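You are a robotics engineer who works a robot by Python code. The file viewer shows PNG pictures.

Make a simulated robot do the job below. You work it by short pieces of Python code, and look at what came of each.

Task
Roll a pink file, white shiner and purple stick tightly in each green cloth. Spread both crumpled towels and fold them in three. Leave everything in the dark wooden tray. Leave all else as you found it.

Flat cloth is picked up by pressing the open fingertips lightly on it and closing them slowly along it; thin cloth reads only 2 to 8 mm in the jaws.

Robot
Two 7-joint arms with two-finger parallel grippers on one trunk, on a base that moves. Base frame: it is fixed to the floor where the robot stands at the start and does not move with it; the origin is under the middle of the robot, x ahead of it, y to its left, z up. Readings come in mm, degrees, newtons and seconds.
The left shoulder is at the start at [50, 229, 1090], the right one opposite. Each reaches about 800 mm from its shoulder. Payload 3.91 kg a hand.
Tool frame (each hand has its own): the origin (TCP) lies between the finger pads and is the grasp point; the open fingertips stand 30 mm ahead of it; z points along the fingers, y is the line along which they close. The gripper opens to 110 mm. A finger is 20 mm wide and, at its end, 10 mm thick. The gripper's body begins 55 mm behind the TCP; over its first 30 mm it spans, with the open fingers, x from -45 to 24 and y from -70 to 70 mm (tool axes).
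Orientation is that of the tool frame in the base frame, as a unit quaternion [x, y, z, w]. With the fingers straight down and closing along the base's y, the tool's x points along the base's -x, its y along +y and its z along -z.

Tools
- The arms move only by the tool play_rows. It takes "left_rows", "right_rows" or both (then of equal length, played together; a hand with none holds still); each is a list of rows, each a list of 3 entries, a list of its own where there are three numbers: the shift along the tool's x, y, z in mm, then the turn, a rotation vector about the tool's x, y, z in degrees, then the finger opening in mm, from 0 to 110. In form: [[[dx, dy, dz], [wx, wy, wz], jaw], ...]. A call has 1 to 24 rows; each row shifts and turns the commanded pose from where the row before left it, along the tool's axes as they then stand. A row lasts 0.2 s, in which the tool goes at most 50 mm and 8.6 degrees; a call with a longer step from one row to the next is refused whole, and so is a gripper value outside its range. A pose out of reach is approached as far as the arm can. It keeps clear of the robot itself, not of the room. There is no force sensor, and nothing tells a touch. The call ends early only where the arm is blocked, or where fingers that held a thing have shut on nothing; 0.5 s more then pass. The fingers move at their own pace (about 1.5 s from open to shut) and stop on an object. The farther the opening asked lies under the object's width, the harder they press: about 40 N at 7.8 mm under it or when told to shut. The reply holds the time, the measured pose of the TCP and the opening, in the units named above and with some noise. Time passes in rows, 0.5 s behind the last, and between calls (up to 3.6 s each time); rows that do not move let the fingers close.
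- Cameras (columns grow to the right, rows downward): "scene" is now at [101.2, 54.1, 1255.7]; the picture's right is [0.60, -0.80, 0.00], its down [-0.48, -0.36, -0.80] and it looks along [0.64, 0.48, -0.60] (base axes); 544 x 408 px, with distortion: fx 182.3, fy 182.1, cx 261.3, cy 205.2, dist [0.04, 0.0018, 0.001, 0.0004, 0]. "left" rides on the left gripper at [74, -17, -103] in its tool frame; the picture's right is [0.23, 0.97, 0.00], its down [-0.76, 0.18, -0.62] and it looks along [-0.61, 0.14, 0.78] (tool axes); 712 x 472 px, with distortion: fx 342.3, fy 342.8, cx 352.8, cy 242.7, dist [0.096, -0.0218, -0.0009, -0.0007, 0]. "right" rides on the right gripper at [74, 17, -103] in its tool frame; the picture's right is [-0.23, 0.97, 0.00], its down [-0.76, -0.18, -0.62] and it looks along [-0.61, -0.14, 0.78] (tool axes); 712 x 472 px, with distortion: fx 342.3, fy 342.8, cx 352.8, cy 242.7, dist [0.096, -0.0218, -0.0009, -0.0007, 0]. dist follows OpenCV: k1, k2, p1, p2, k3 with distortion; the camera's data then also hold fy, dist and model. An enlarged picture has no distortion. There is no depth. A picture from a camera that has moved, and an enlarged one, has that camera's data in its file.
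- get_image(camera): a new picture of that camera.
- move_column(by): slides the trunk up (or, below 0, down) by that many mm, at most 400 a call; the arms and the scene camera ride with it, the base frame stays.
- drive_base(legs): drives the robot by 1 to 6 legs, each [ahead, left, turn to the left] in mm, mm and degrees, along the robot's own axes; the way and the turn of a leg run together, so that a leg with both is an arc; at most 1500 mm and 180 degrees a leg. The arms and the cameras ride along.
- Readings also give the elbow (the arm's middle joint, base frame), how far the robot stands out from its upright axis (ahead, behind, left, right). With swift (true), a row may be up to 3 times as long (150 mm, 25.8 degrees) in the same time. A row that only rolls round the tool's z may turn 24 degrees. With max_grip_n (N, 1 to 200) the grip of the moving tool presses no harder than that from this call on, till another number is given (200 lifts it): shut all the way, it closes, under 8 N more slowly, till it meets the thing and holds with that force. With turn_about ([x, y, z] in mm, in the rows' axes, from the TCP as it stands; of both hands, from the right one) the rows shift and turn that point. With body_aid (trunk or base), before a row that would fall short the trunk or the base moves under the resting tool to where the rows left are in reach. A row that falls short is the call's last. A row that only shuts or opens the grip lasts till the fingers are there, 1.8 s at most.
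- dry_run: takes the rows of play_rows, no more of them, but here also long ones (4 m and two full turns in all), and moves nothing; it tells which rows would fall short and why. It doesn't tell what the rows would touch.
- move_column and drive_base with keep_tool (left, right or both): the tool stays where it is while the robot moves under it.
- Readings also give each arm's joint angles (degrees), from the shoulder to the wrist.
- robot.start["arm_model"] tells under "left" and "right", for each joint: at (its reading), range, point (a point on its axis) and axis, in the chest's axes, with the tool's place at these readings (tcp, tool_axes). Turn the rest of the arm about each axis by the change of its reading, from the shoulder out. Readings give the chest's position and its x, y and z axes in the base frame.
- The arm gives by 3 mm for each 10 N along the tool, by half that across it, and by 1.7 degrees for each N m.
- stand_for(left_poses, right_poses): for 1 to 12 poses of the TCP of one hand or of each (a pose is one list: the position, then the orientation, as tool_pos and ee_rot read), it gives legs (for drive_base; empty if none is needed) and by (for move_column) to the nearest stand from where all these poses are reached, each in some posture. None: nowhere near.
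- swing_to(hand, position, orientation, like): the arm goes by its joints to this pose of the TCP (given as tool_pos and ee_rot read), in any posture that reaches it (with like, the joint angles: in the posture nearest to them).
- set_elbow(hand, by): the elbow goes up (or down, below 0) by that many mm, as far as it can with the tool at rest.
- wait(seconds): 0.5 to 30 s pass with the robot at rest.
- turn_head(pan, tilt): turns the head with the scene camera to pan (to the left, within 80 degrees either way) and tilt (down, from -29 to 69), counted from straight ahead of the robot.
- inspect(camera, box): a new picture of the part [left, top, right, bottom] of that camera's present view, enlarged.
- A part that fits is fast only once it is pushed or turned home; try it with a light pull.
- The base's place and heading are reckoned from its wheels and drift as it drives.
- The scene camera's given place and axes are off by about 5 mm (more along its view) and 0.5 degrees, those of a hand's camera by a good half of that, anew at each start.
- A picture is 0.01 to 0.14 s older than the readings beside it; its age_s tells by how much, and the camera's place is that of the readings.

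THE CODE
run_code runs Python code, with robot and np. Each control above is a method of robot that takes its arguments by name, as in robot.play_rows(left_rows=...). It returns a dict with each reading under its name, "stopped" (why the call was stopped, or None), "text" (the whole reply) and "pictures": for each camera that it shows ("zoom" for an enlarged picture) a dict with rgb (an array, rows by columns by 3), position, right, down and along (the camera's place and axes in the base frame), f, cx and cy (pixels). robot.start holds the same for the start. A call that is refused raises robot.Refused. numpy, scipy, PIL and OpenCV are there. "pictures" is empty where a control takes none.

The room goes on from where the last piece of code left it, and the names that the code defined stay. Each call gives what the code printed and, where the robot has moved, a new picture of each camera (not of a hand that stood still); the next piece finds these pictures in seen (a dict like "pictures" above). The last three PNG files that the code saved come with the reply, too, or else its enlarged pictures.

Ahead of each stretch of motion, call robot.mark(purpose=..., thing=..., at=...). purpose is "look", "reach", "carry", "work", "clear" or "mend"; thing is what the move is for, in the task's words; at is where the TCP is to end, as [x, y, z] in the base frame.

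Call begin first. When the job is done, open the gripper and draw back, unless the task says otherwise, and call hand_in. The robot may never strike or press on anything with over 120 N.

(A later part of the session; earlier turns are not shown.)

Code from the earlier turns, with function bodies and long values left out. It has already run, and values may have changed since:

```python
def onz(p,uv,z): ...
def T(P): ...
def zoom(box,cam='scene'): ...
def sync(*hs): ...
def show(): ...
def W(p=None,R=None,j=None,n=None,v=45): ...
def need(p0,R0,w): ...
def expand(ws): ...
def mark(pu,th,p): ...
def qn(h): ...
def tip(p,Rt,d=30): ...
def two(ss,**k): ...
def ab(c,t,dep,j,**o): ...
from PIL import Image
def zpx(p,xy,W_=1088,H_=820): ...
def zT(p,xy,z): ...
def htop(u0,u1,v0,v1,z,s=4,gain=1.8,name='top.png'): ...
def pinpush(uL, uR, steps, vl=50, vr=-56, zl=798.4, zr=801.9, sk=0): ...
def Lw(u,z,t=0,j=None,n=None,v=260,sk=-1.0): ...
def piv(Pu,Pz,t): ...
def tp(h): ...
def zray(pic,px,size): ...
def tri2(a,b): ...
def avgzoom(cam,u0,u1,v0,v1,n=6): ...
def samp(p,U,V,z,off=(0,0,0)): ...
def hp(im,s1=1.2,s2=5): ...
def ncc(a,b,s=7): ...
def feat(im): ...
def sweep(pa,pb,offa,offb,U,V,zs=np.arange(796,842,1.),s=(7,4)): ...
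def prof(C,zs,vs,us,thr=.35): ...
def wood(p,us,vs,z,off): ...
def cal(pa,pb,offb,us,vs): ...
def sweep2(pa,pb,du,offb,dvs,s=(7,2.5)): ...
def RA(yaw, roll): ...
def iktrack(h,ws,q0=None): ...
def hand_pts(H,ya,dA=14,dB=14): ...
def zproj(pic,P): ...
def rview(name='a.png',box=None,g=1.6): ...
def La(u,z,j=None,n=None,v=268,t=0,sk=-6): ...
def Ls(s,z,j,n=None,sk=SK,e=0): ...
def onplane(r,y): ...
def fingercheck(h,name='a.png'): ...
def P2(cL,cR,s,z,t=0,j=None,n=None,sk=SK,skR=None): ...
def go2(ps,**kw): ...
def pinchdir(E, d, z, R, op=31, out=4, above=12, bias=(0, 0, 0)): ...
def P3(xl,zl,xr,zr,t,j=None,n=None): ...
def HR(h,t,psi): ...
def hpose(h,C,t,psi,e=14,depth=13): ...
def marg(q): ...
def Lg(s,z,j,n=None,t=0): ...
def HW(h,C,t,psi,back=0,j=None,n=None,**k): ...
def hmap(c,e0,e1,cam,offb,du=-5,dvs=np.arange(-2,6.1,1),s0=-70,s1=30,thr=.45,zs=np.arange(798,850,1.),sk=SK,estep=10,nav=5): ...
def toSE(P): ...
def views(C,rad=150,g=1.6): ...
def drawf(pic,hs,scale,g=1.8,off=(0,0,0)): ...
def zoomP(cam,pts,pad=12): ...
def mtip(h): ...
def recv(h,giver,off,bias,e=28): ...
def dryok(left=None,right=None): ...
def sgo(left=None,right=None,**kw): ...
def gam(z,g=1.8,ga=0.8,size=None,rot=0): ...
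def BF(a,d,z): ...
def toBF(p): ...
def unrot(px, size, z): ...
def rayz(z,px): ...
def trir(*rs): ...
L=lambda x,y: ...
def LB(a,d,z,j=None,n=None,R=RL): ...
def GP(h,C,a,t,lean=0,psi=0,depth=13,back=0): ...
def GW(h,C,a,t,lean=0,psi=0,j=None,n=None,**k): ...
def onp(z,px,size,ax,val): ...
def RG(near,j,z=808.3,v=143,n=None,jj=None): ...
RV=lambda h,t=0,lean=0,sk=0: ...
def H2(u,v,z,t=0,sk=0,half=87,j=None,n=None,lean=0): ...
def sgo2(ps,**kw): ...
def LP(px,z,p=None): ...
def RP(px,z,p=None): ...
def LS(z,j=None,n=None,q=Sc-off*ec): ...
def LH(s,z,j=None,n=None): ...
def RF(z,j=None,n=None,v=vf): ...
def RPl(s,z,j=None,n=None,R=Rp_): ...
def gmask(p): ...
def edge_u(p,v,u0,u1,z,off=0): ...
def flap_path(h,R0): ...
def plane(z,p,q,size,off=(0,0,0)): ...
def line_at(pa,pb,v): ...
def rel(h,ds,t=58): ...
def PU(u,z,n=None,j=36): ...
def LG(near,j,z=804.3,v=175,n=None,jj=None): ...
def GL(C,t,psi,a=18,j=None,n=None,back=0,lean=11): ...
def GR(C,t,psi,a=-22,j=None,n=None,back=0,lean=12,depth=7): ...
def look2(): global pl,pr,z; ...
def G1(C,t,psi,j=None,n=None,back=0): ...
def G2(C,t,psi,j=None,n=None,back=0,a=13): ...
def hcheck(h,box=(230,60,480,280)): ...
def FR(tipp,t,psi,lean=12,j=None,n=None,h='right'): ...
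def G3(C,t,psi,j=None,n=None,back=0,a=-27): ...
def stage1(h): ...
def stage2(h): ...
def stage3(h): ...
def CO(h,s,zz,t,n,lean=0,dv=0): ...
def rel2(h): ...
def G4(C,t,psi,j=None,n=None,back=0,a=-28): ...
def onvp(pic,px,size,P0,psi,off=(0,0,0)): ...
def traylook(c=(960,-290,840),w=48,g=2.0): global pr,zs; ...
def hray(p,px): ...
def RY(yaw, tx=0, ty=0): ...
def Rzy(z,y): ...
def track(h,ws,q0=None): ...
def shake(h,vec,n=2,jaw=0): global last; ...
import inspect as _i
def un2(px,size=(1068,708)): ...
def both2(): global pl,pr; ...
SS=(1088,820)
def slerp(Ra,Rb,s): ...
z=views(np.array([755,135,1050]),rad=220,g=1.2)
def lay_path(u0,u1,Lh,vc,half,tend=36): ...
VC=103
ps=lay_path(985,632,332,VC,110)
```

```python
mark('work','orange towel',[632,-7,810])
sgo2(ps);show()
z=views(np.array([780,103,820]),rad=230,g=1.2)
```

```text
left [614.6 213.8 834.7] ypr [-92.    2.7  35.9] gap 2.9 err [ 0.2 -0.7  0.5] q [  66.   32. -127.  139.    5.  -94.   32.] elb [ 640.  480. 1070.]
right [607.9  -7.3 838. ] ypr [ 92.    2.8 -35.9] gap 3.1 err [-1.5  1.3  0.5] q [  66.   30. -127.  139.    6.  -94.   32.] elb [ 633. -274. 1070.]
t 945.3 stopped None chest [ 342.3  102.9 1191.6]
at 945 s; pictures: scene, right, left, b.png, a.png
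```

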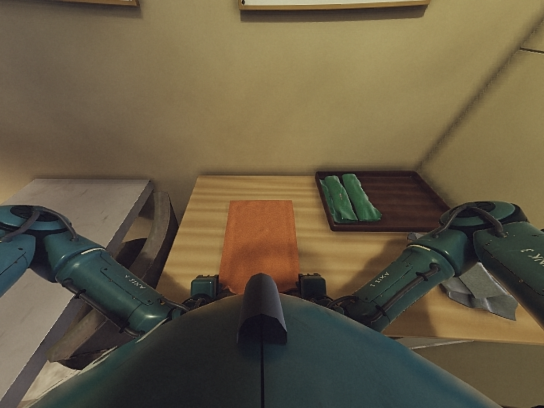

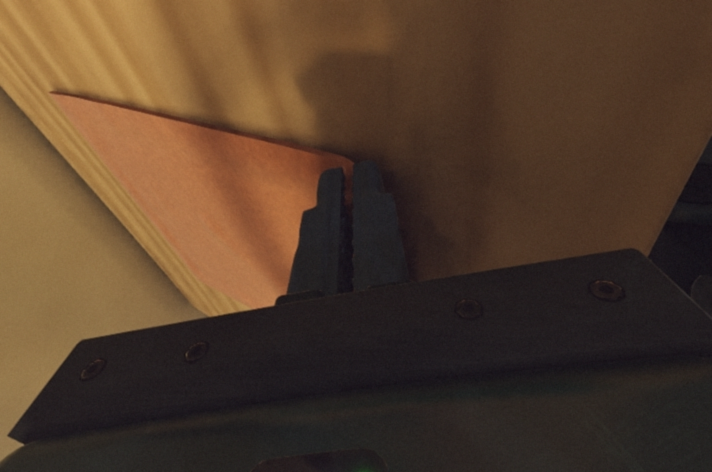

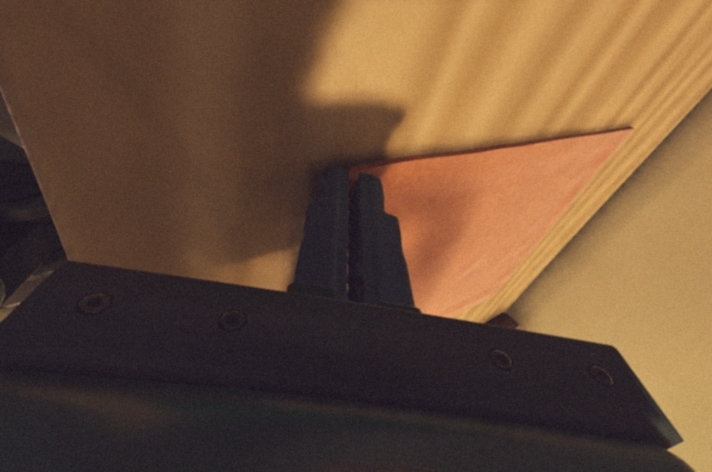

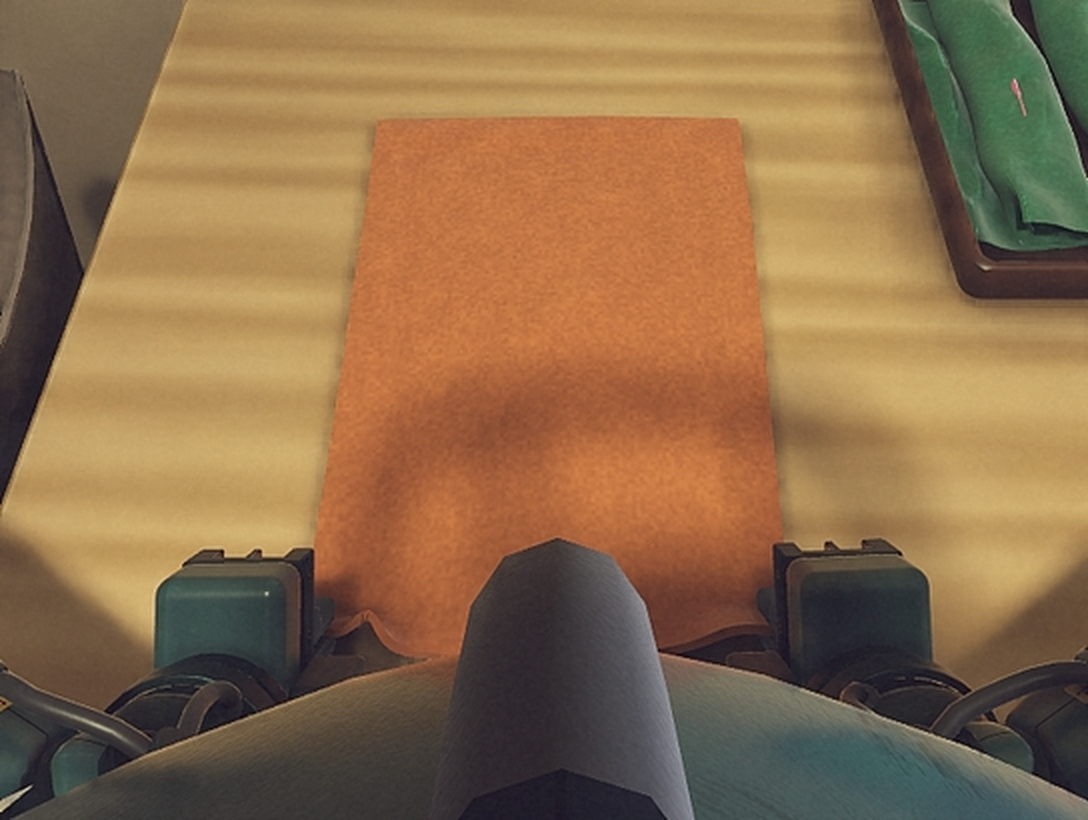

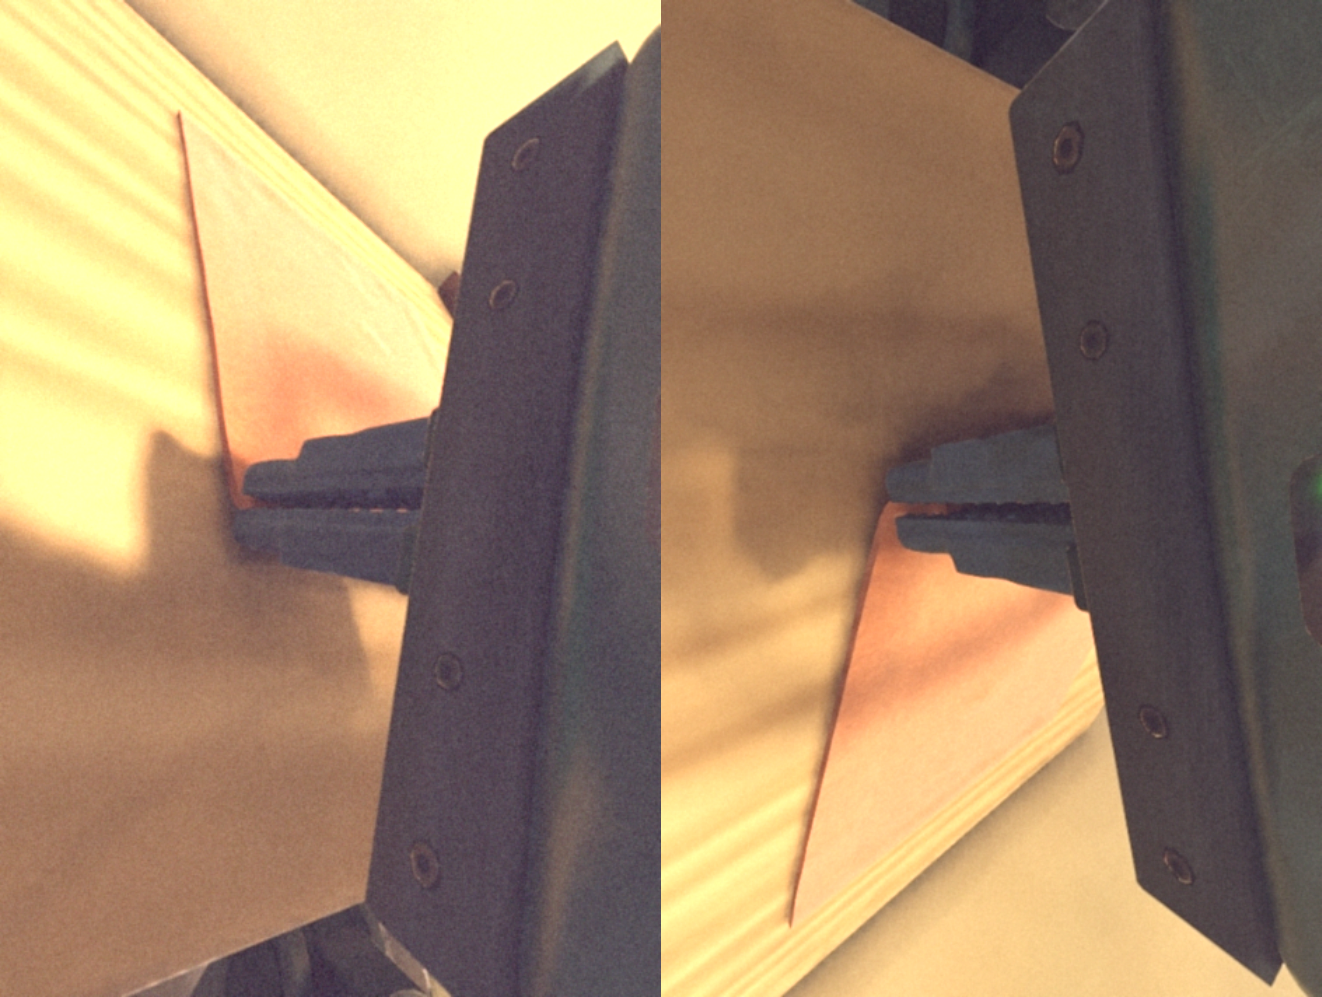

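```python
for px in((377,121),(738,119),(315,545),(783,540)): print(onp(z,px,SS,2,803).round(1))
pl=robot.get_image(camera='left')['pictures']['left'];pr=robot.get_image(camera='right')['pictures']['right']
print(T(onz(pl,(633,127),801)),T(onz(pr,(51,92),805)))
for h,v,zz in(('left',213,798),('right',-7,801)):
    R=RV(h,0,3,0);track(h,[W(tip(np.array([955,v,zz]),R),R,30)])
```

```text
[964.1 220.4 803. ]
[961.9 -31.7 803. ]
[666.4 222.4 803. ]
[665.  -16.4 803. ]
[980.  208.4 801. ] [947.7 -33.7 805. ]
left [955. 215. 828.] [ 75.   7. -98.  34.  93. -71. -62.] err 0.0 elb [ 695.  345. 1109.]
right [955.  -9. 831.] [ 75.   3. -97.  28.  93. -72. -65.] err 0.0 elb [ 688. -125. 1108.]
at 945 s; pictures: none, as the robot has not moved
```

```python
def relnear(u,vc,half,z0=810,t=36,op=24):
    d=(op-3)/2;c,s=np.cos(np.radians(t)),np.sin(np.radians(t))
    return [H2(u+d*c*.4,vc,z0+d*s*.4,t,0,half,12,n=1,lean=3),H2(u+d*c*.8,vc,z0+d*s,t,0,half,op,n=2,lean=3),H2(u-6,vc,z0+d*s+14,t-6,0,half,op+4,n=2,lean=3),H2(u-12,vc,z0+45,t-16,0,half,op+8,n=2,lean=3)]
ps=[H2(612,VC,810,35,0,111,0,n=2,lean=3)]+relnear(612,VC,111,t=35)+[H2(680,VC,885,8,0,111,34,lean=3),H2(880,100,880,0,0,111,34,lean=3),H2(928,97,845,0,0,111,34,lean=3)]
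track('left',[p[0] for p in ps])
mark('clear','orange towel',[928,-14,845])
sgo2(ps);show()
z=views(np.array([780,103,820]),rad=230,g=1.2)
```

```text
left [595. 216. 835.] [  64.   31. -128.  140.    4.  -97.   33.] err 0.0 elb [ 637.  476. 1060.]
left [598. 216. 837.] [  64.   32. -128.  140.    5.  -96.   33.] err 0.0 elb [ 638.  477. 1063.]
left [602. 216. 841.] [  65.   32. -127.  141.    6.  -96.   33.] err 0.0 elb [ 639.  479. 1067.]
left [591. 216. 856.] [  67.   33. -123.  144.   15.  -95.   31.] err 1.7 elb [ 642.  483. 1079.]
left [590. 216. 883.] [  79.   33. -119.  144.   40.  -86.   30.] err 11.4 elb [ 662.  480. 1131.]
left [676. 216. 915.] [  89.   41. -109.  131.   68.  -73.    5.] err 0.0 elb [ 646.  516. 1182.]
left [880. 213. 910.] [  86.   25. -101.   76.   92.  -74.  -38.] err 0.0 elb [ 686.  441. 1169.]
left [928. 210. 875.] [  82.   16. -101.   56.   93.  -73.  -50.] err 0.0 elb [ 696.  394. 1144.]
DRY: left hand would fall short: row 6, 7, 8, 9 (row 6: the arm would meet the robot's body; short by 8.0 mm and 3.0 degrees; another posture of the arm reaches the last pose; with body_aid the robot looks for a place from which the rows are in reach)
right hand would fall short: row 6, 7, 8, 9 (row 6: the arm would meet the robot's body; short by 8.0 mm and 3.0 degrees; another posture of the arm reaches the last pose; with body_aid the robot looks for a place from which the rows are in reach)
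Traceback (most recent call last):
  File "code400", line 7, in <module>
    sgo2(ps);show()
    ~~~~^^^^
  File "code263", line 5, in sgo2
    def sgo2(ps,**kw): return sgo(left=[p[0] for p in ps],right=[p[1] for p in ps],**kw)
                              ~~~^^^^^^^^^^^^^^^^^^^^^^^^^^^^^^^^^^^^^^^^^^^^^^^^^^^^^^^
  File "code225", line 9, in sgo
    if not dryok(left,right): raise RuntimeError('not in reach')
                              ^^^^^^^^^^^^^^^^^^^^^^^^^^^^^^^^^^
RuntimeError: not in reach
at 945 s; pictures: scene
```

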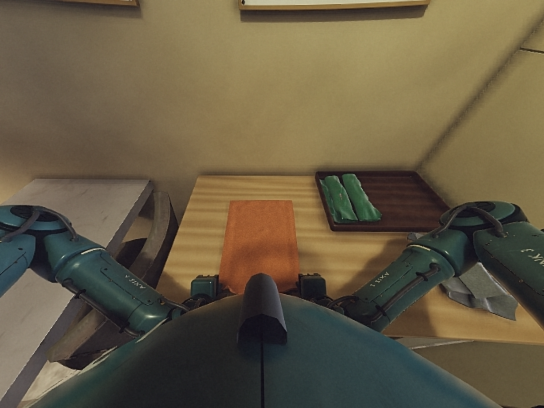

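```python
def relnear(u,vc,half,z0=810,t=30,op=24):
    d=(op-3)/2;c,s=np.cos(np.radians(t)),np.sin(np.radians(t))
    return [H2(u+d*c*.4,vc,z0+d*s*.4,t,0,half,12,n=1,lean=3),H2(u+d*c*.8,vc,z0+d*s,t,0,half,op,n=2,lean=3),H2(u-2,vc,z0+d*s+14,t-9,0,half,op+4,n=2,lean=3),H2(u-4,vc,z0+42,t-22,0,half,op+8,n=2,lean=3)]
ps=[H2(616,VC,809,30,0,111,0,n=2,lean=3)]+relnear(616,VC,111,z0=809)+[H2(680,VC,880,4,0,111,34,lean=3),H2(880,100,875,0,0,111,34,lean=3),H2(930,97,845,0,0,111,34,lean=3)]
sgo2(ps);show()
z=views(np.array([780,103,820]),rad=230,g=1.2)
```

```text
left [929.3 209.3 876.2] ypr [-89.9   3.   -0.3] gap 35.1 err [-0.7 -0.3  1.2] q [ 80.  16. -97.  55.  90. -75. -50.] elb [ 695.  393. 1137.]
right [923.3 -12.8 879.1] ypr [90.1  3.2  0.3] gap 32.2 err [-1.7  2.8  0.8] q [ 81.  15. -98.  55.  91. -74. -51.] elb [ 688. -195. 1140.]
t 949.4 stopped None chest [ 341.8  102.8 1191.3]
at 949 s; pictures: scene, right, left, b.png, a.png
```

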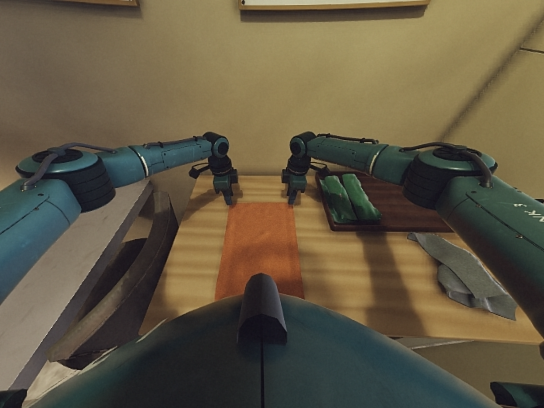

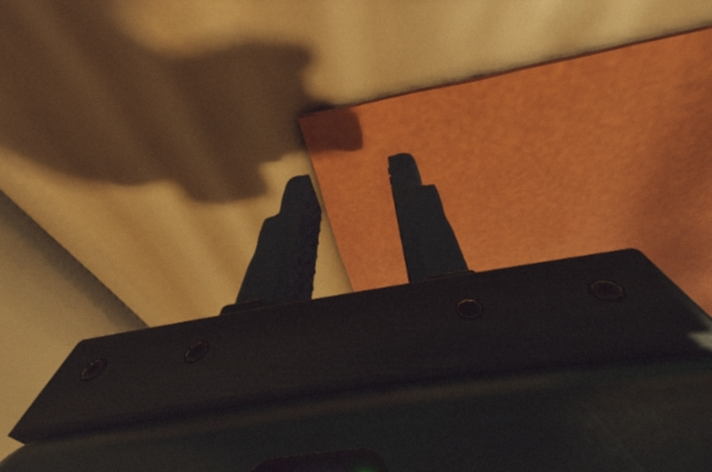

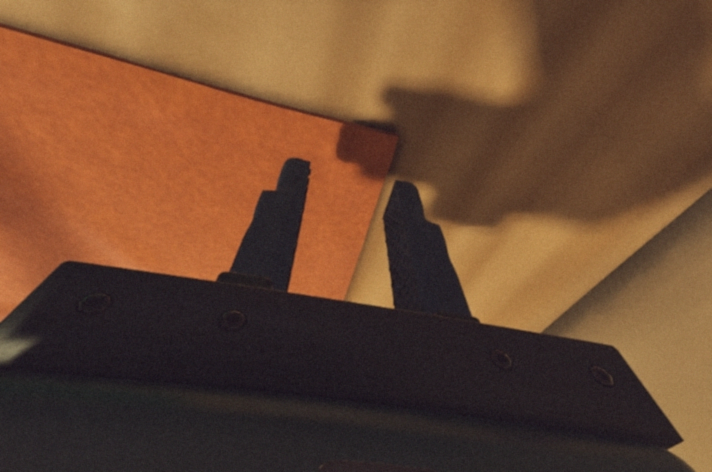

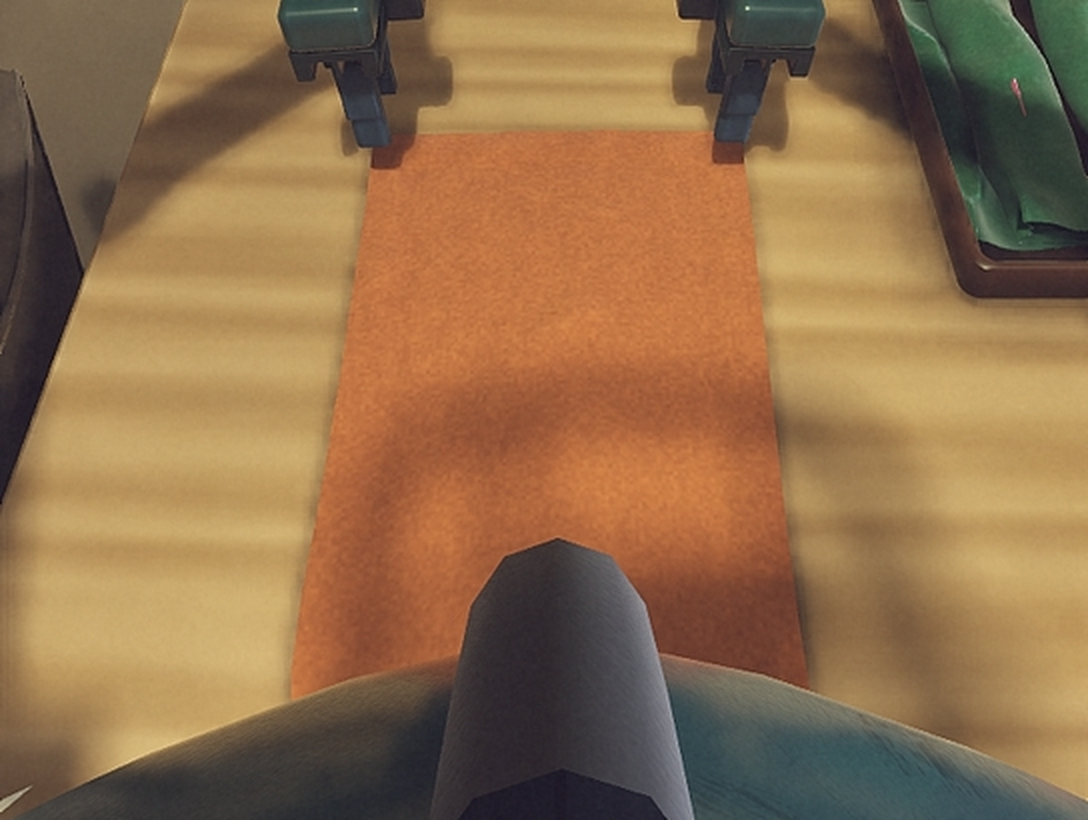

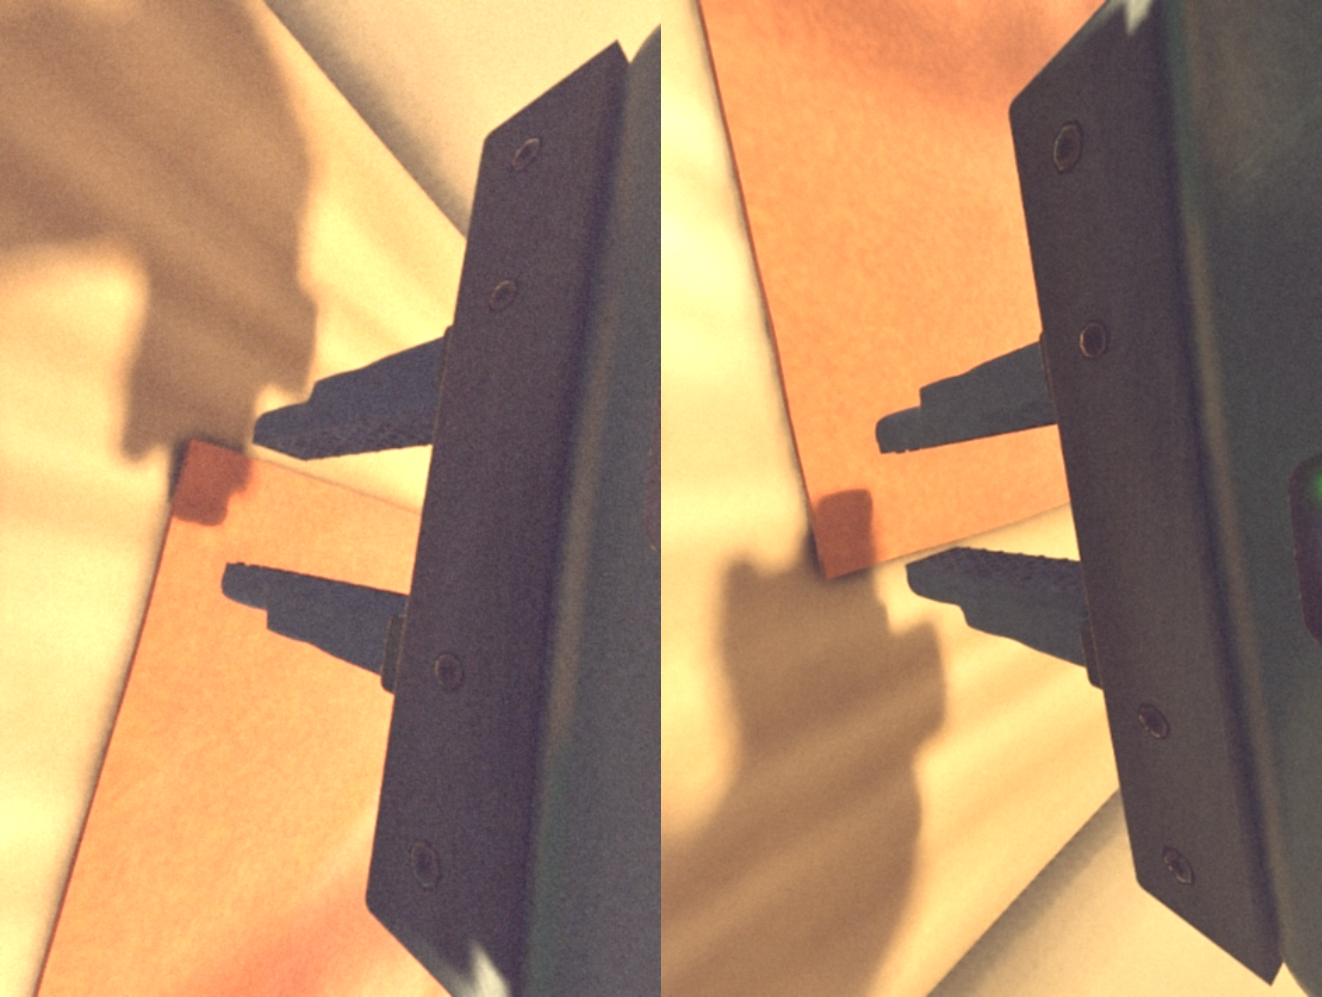

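```python
pl=robot.get_image(camera='left')['pictures']['left'];pr=robot.get_image(camera='right')['pictures']['right']
CL=T(onz(pl,(399,135),803));CR=T(onz(pr,(299,118),807));print(CL,CR,T(onz(pl,(346,300),803)),T(onz(pr,(353,290),807)),T(onz(pl,(0,25),802)),T(onz(pr,(711,27),806)))
RLp=RV('left',-3,0,0);RRp=RV('right',-3,0,0)
wl=pinchdir((CL[0],CL[1]-15),(1,0),799.0,RLp,op=38,above=14);wr=pinchdir((CR[0],CR[1]+15),(1,0),802.8,RRp,op=38,above=14)
track('left',wl[:3]);track('right',wr[:3])
mark('reach','orange towel',[CR[0]-30,CR[1]+15,803])
sgo(left=wl[:4],right=wr[:4],max_grip_n=15);show()
```

```text
[951.3 219.2 803. ] [945.3 -30.4 807. ] [953.1  82.4 803. ] [948.7 103.2 807. ] [777.1 222.  802. ] [768.  -22.9 806. ]
left [938. 204. 843.] [ 77.   7. -98.  39.  91. -76. -57.] err 0.0 elb [ 697.  346. 1117.]
left [938. 204. 833.] [ 76.   6. -98.  37.  91. -75. -58.] err 0.0 elb [ 695.  341. 1112.]
left [938. 204. 829.] [ 75.   6. -98.  36.  91. -75. -58.] err 0.0 elb [ 695.  339. 1109.]
right [932. -15. 847.] [ 78.   8. -99.  41.  92. -76. -57.] err 0.0 elb [ 690. -155. 1121.]
right [932. -15. 837.] [ 76.   7. -99.  39.  92. -75. -58.] err 0.0 elb [ 689. -151. 1116.]
right [932. -15. 833.] [ 76.   7. -99.  38.  92. -75. -59.] err 0.0 elb [ 688. -149. 1114.]
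left [937.4 203.3 831.4] ypr [-90.   -0.2  -2.9] gap 38.0 err [-0.4 -1.   2.4] q [ 75.   6. -97.  37.  90. -75. -58.] elb [ 695.  340. 1109.]
right [930.4 -12.6 835.5] ypr [90.   0.4  3.2] gap 38.2 err [-1.5  2.7  2.7] q [ 76.   7. -98.  39.  91. -75. -58.] elb [ 689. -150. 1113.]
t 950.5 stopped None chest [ 341.4  103.  1191.4]
at 951 s; pictures: scene, right, left
```

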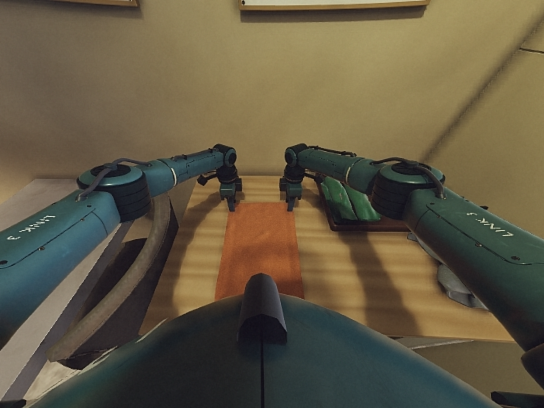

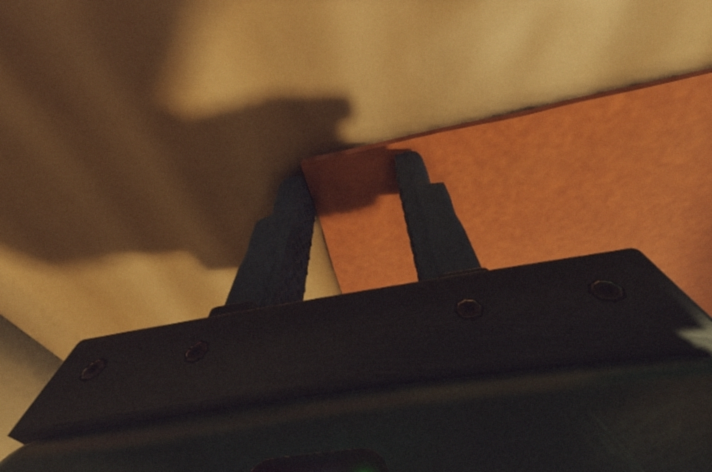

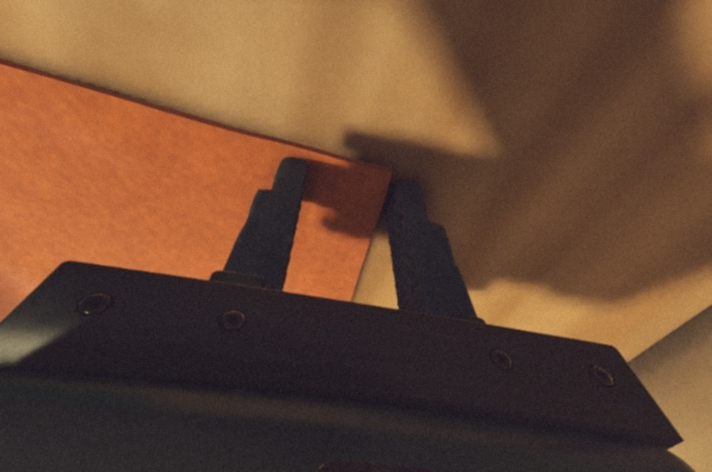

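```python
sgo(left=wl[4:],right=wr[4:],max_grip_n=15);show()
def hz(box=(250,90,460,260),g=1.7):
    ims=[np.array(gam(zoom(box,h),g,0.75,size=(712,475))) for h in('left','right')]
    Image.fromarray(np.hstack(ims)).save('a.png')
hz()
```

```text
left [921.5 203.  831.8] ypr [-90.2  -0.1  -2.9] gap 4.4 err [-0.4 -1.3  2.8] q [  76.   10. -100.   46.   91.  -74.  -52.] elb [ 695.  363. 1116.]
right [914.8 -12.6 835. ] ypr [90.2  0.4  3. ] gap 4.7 err [-1.1  2.8  2.2] q [ 76.  11. -99.  48.  90. -75. -53.] elb [ 686. -172. 1115.]
t 952.9 stopped None chest [ 341.8  103.  1191.5]
at 953 s; pictures: scene, right, left, a.png
```

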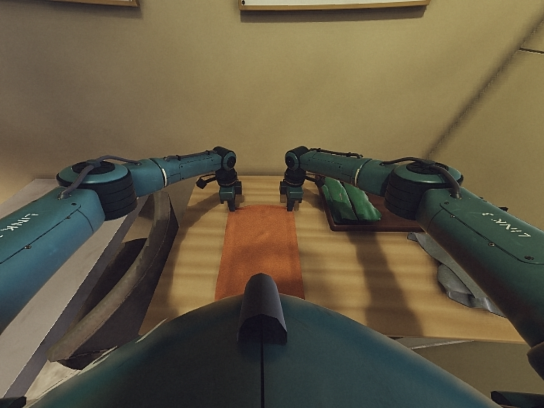

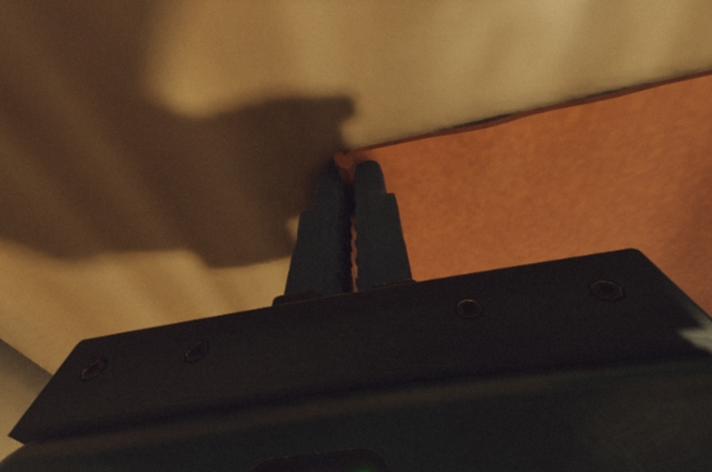

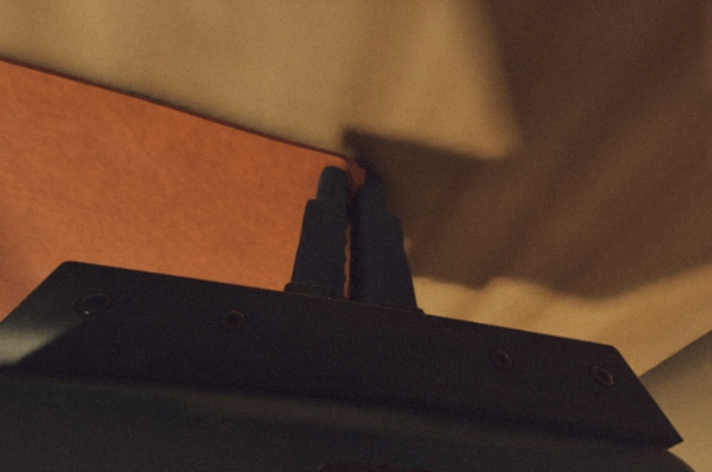

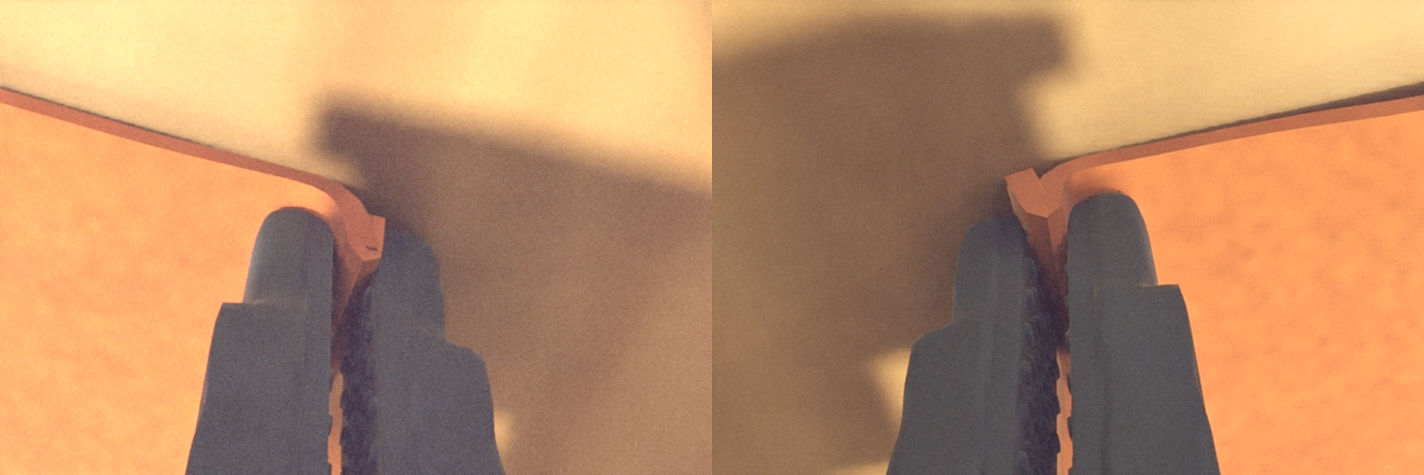

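```python
pL0=tp('left');pR0=tp('right');print(pL0,pR0)
def F2(du,dz,t,j=None,n=None,dv=0,sp=0):
    a=RV('left',t,0,0);b=RV('right',t,0,0)
    return W(tip(pL0+[du,dv+sp,dz],a),a,j,n=n),W(tip(pR0+[du,dv-sp,dz],b),b,j,n=n)
ps=[F2(-4,14,0,0,2),F2(-22,42,6,0,2,1),F2(-62,68,15,0,2,2),F2(-112,62,26,0,2,3),F2(-143,32,35,0,2,4),F2(-153,14,38,0,2,4)]
mark('work','orange towel',pR0+[-153,4,14])
sgo2(ps);show()
z=views(np.array([780,103,820]),rad=200,g=1.2)
```

```text
[920.3 204.2 799. ] [914.4 -15.4 802.8]
left [748.7 207.1 837.4] ypr [-90.2  -0.   37.8] gap 4.7 err [-0.1 -1.1  0.8] q [  76.   32. -119.  121.   20.  -77.   21.] elb [ 658.  478. 1115.]
right [741.4  -9.9 841. ] ypr [ 90.2   0.3 -37.9] gap 4.7 err [-1.5  1.4  0.6] q [  75.   33. -118.  122.   19.  -77.   20.] elb [ 644. -285. 1112.]
t 955.8 stopped None chest [ 342.1  103.1 1191.6]
at 956 s; pictures: scene, right, left, b.png, a.png
```

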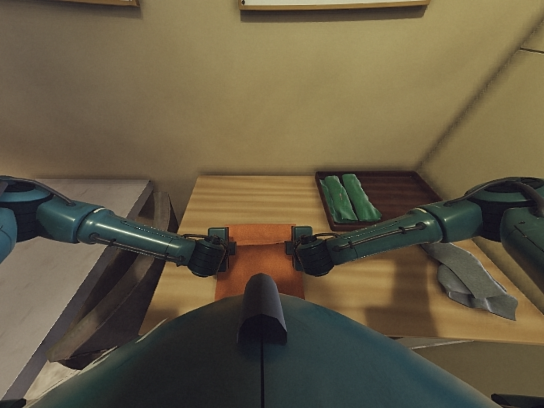

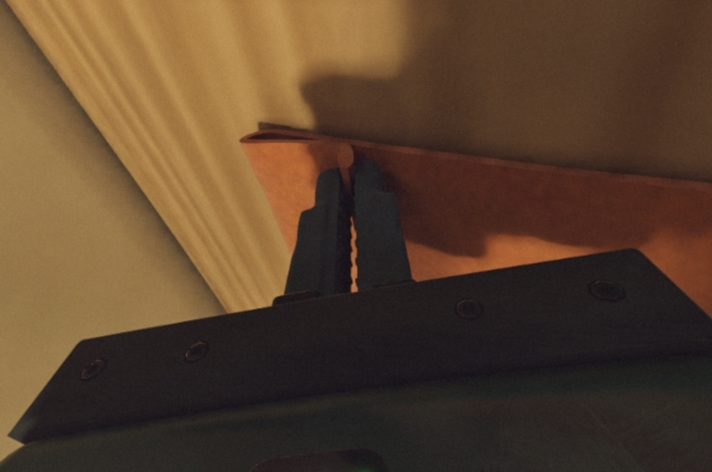

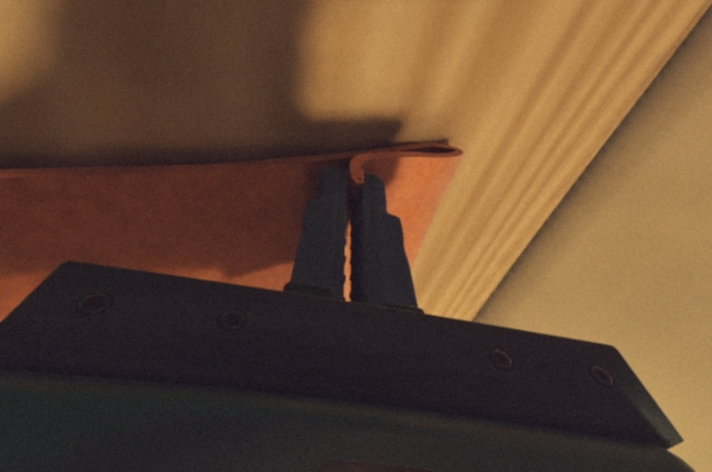

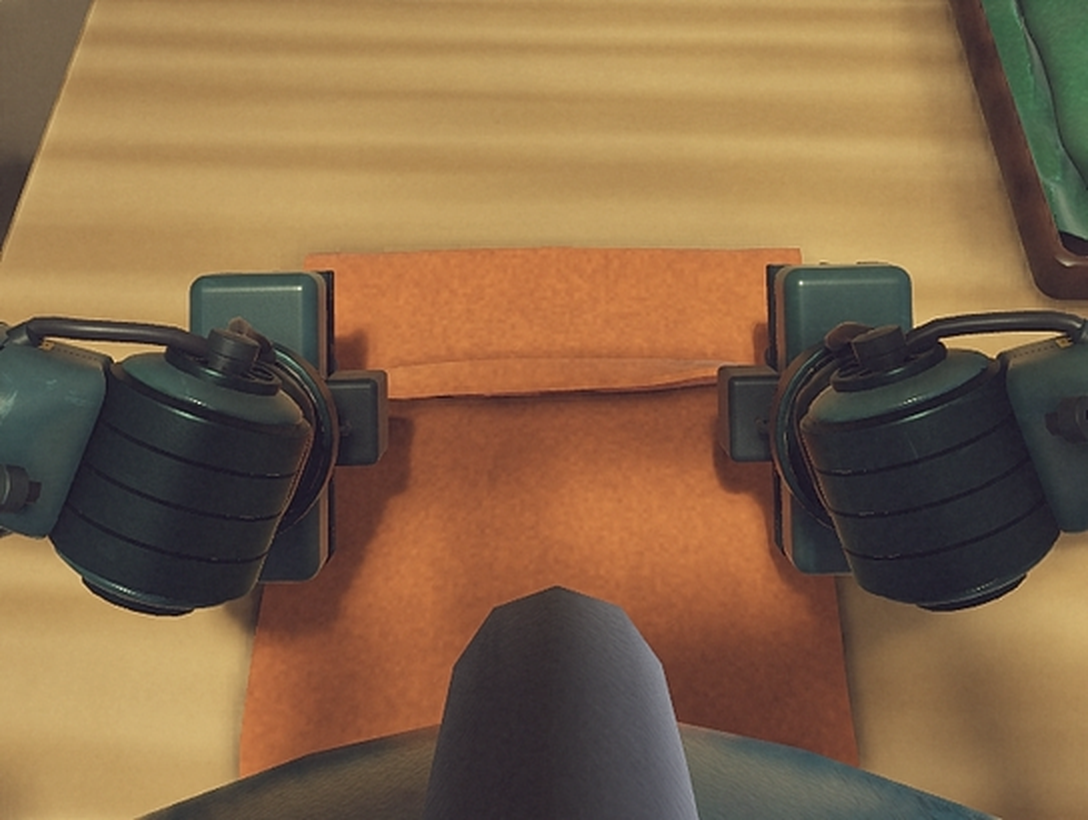

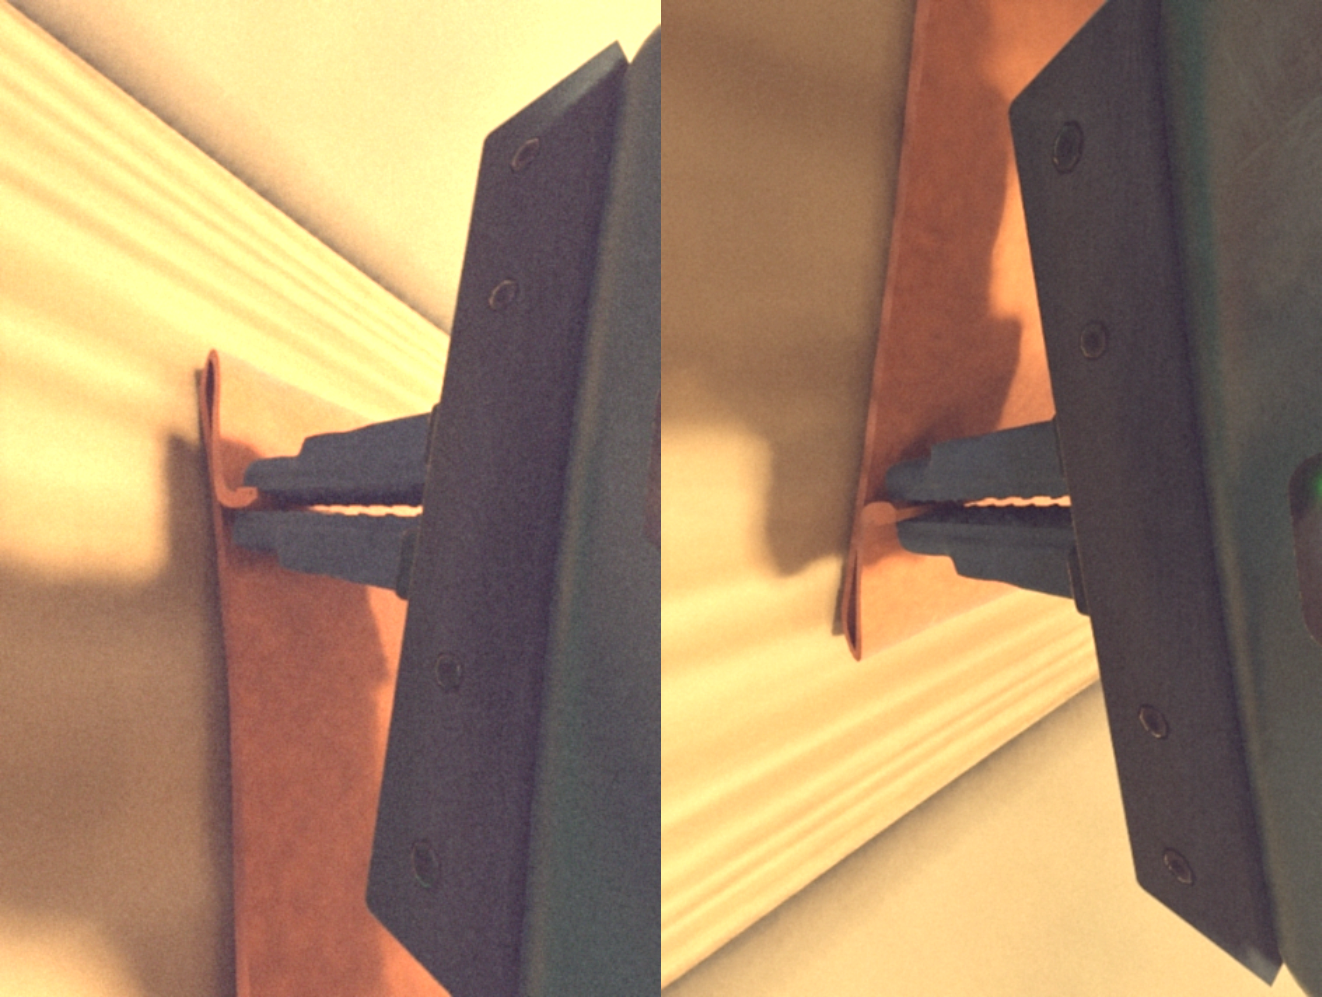

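```python
pl=robot.get_image(camera='left')['pictures']['left'];pr=robot.get_image(camera='right')['pictures']['right']
print('apex L',trir(hray(pl,(462,152)),zray(z,(307,256),SS)),'apex R',trir(hray(pr,(240,140)),zray(z,(800,250),SS)))
for zz in(806,810,814): print(T(onz(pl,(462,152),zz)).round(1),T(onz(pr,(240,140),zz+4)).round(1),onp(z,(550,247),SS,2,zz+6).round(1))
print(onp(z,(550,395),SS,2,812),onp(z,(550,360),SS,2,820))
hz((230,90,490,260))
```

```text
apex L (array([831.7, 222.3, 819.1]), [0.7, 0.7]) apex R (array([832.1, -26.7, 817.7]), [1.0, 1.0])
[854.  213.2 806. ] [844.3 -21.7 810. ] [841.2  99.8 812. ]
[846.9 215.9 810. ] [837.2 -24.1 814. ] [838.2  99.8 816. ]
[839.8 218.6 814. ] [830.1 -26.6 818. ] [835.3  99.8 820. ]
[755.2 100.7 812. ] [769.3 100.5 820. ]
at 956 s; pictures: a.png
```

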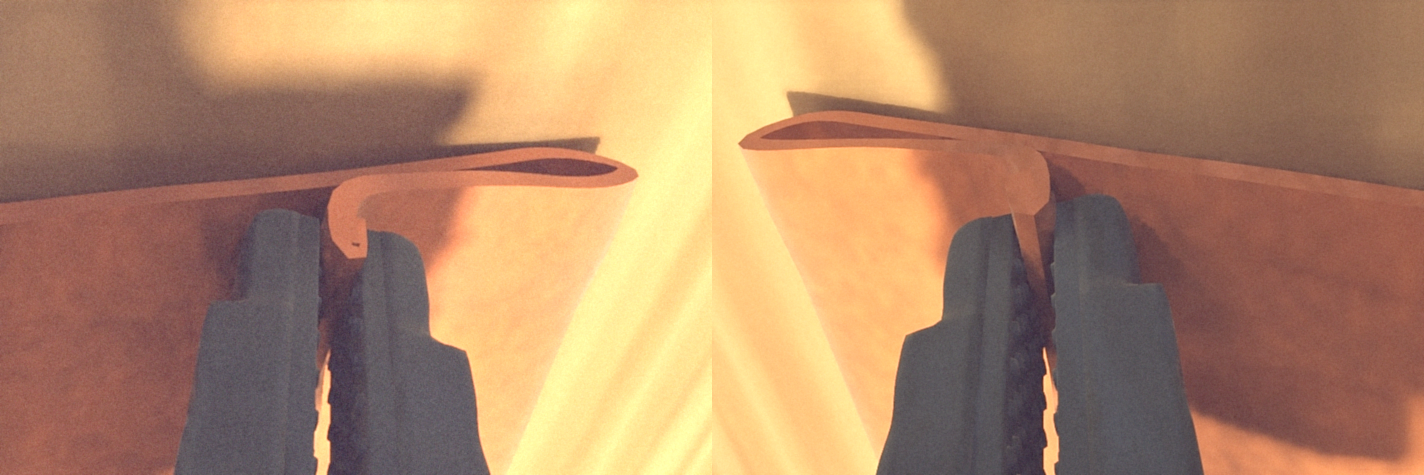

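```python
mark('clear','orange towel',pR0+[-160,4,20])
ps=[F2(-154,15,33,13,1,4),F2(-156,17,27,28,2,4),F2(-162,18,22,30,2,4)]
sgo2(ps);show()
z=views(np.array([780,103,820]),rad=200,g=1.2);hz((230,90,490,260))
```

```text
left [746.8 207.1 846. ] ypr [-90.1   0.2  22.2] gap 30.7 err [-0.2 -1.1  1.2] q [  80.   34. -114.  118.   44.  -70.    9.] elb [ 661.  485. 1138.]
right [739.4  -9.6 849.6] ypr [ 90.2   0.1 -22. ] gap 30.7 err [-1.7  1.8  1. ] q [  81.   34. -114.  119.   45.  -70.    8.] elb [ 649. -288. 1140.]
t 957.4 stopped None chest [ 342.1  103.  1191.7]
at 957 s; pictures: scene, right, left, b.png, a.png
```

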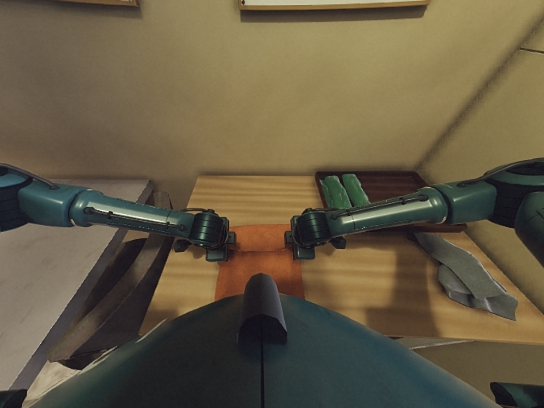

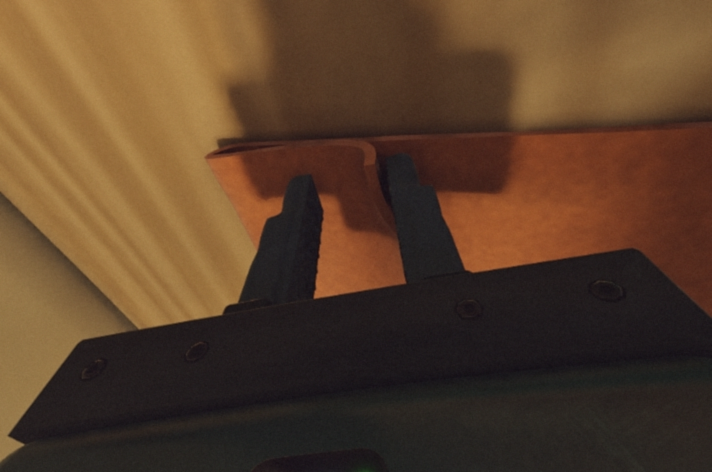

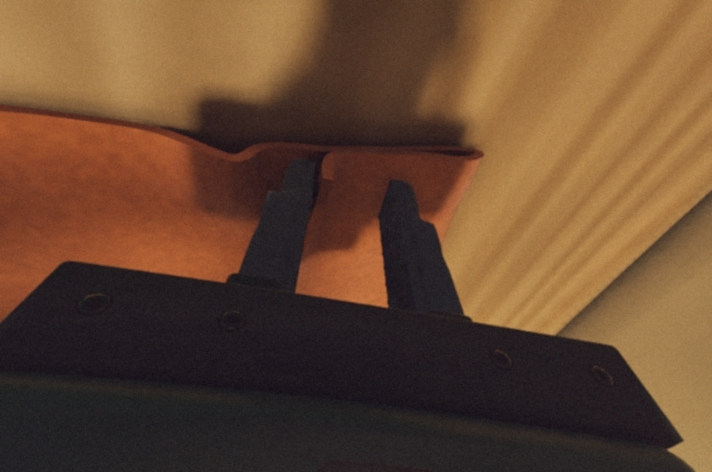

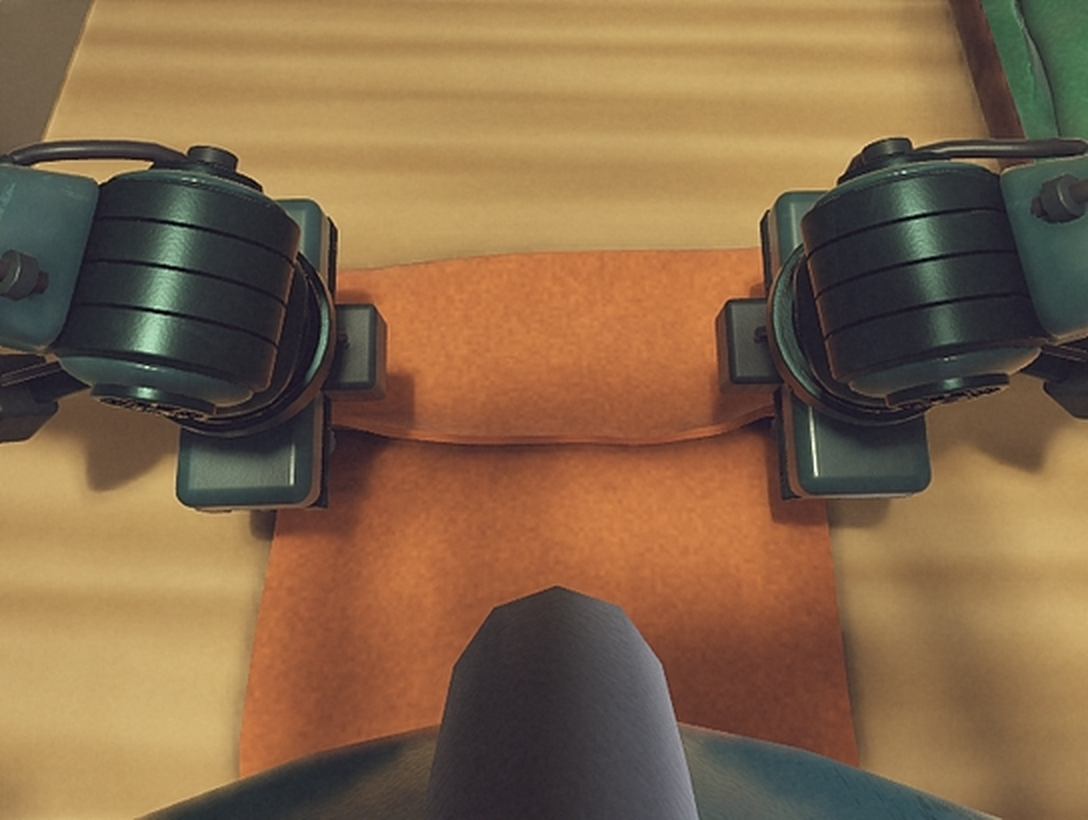

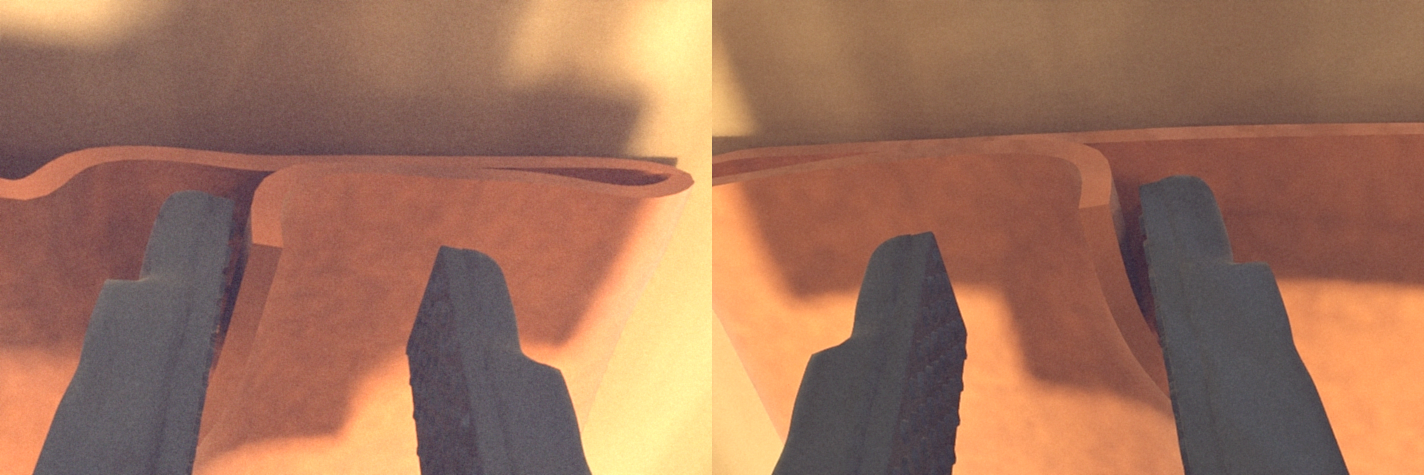

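```python
ps=[F2(-170,38,15,34,2,4),H2(680,106,855,4,0,110,38),H2(612,109,845,0,0,110,38)]
mark('reach','orange towel',[607,-1,848])
sgo2(ps);show()
z=views(np.array([740,103,820]),rad=200,g=1.2)
pl=robot.get_image(camera='left')['pictures']['left'];pr=robot.get_image(camera='right')['pictures']['right']
```

```text
left [611.4 218.8 876. ] ypr [-90.    0.2   0.1] gap 37.7 err [-0.6 -0.2  1. ] q [  82.   38. -112.  134.   66.  -75.   11.] elb [ 650.  506. 1149.]
right [605.1  -0.3 879.2] ypr [90.2  0.3  0.2] gap 37.7 err [-1.9  0.7  0.9] q [  82.   34. -111.  133.   67.  -76.   12.] elb [ 651. -287. 1148.]
t 959.1 stopped None chest [ 342.3  103.1 1191.4]
at 959 s; pictures: scene, right, left, b.png, a.png
```

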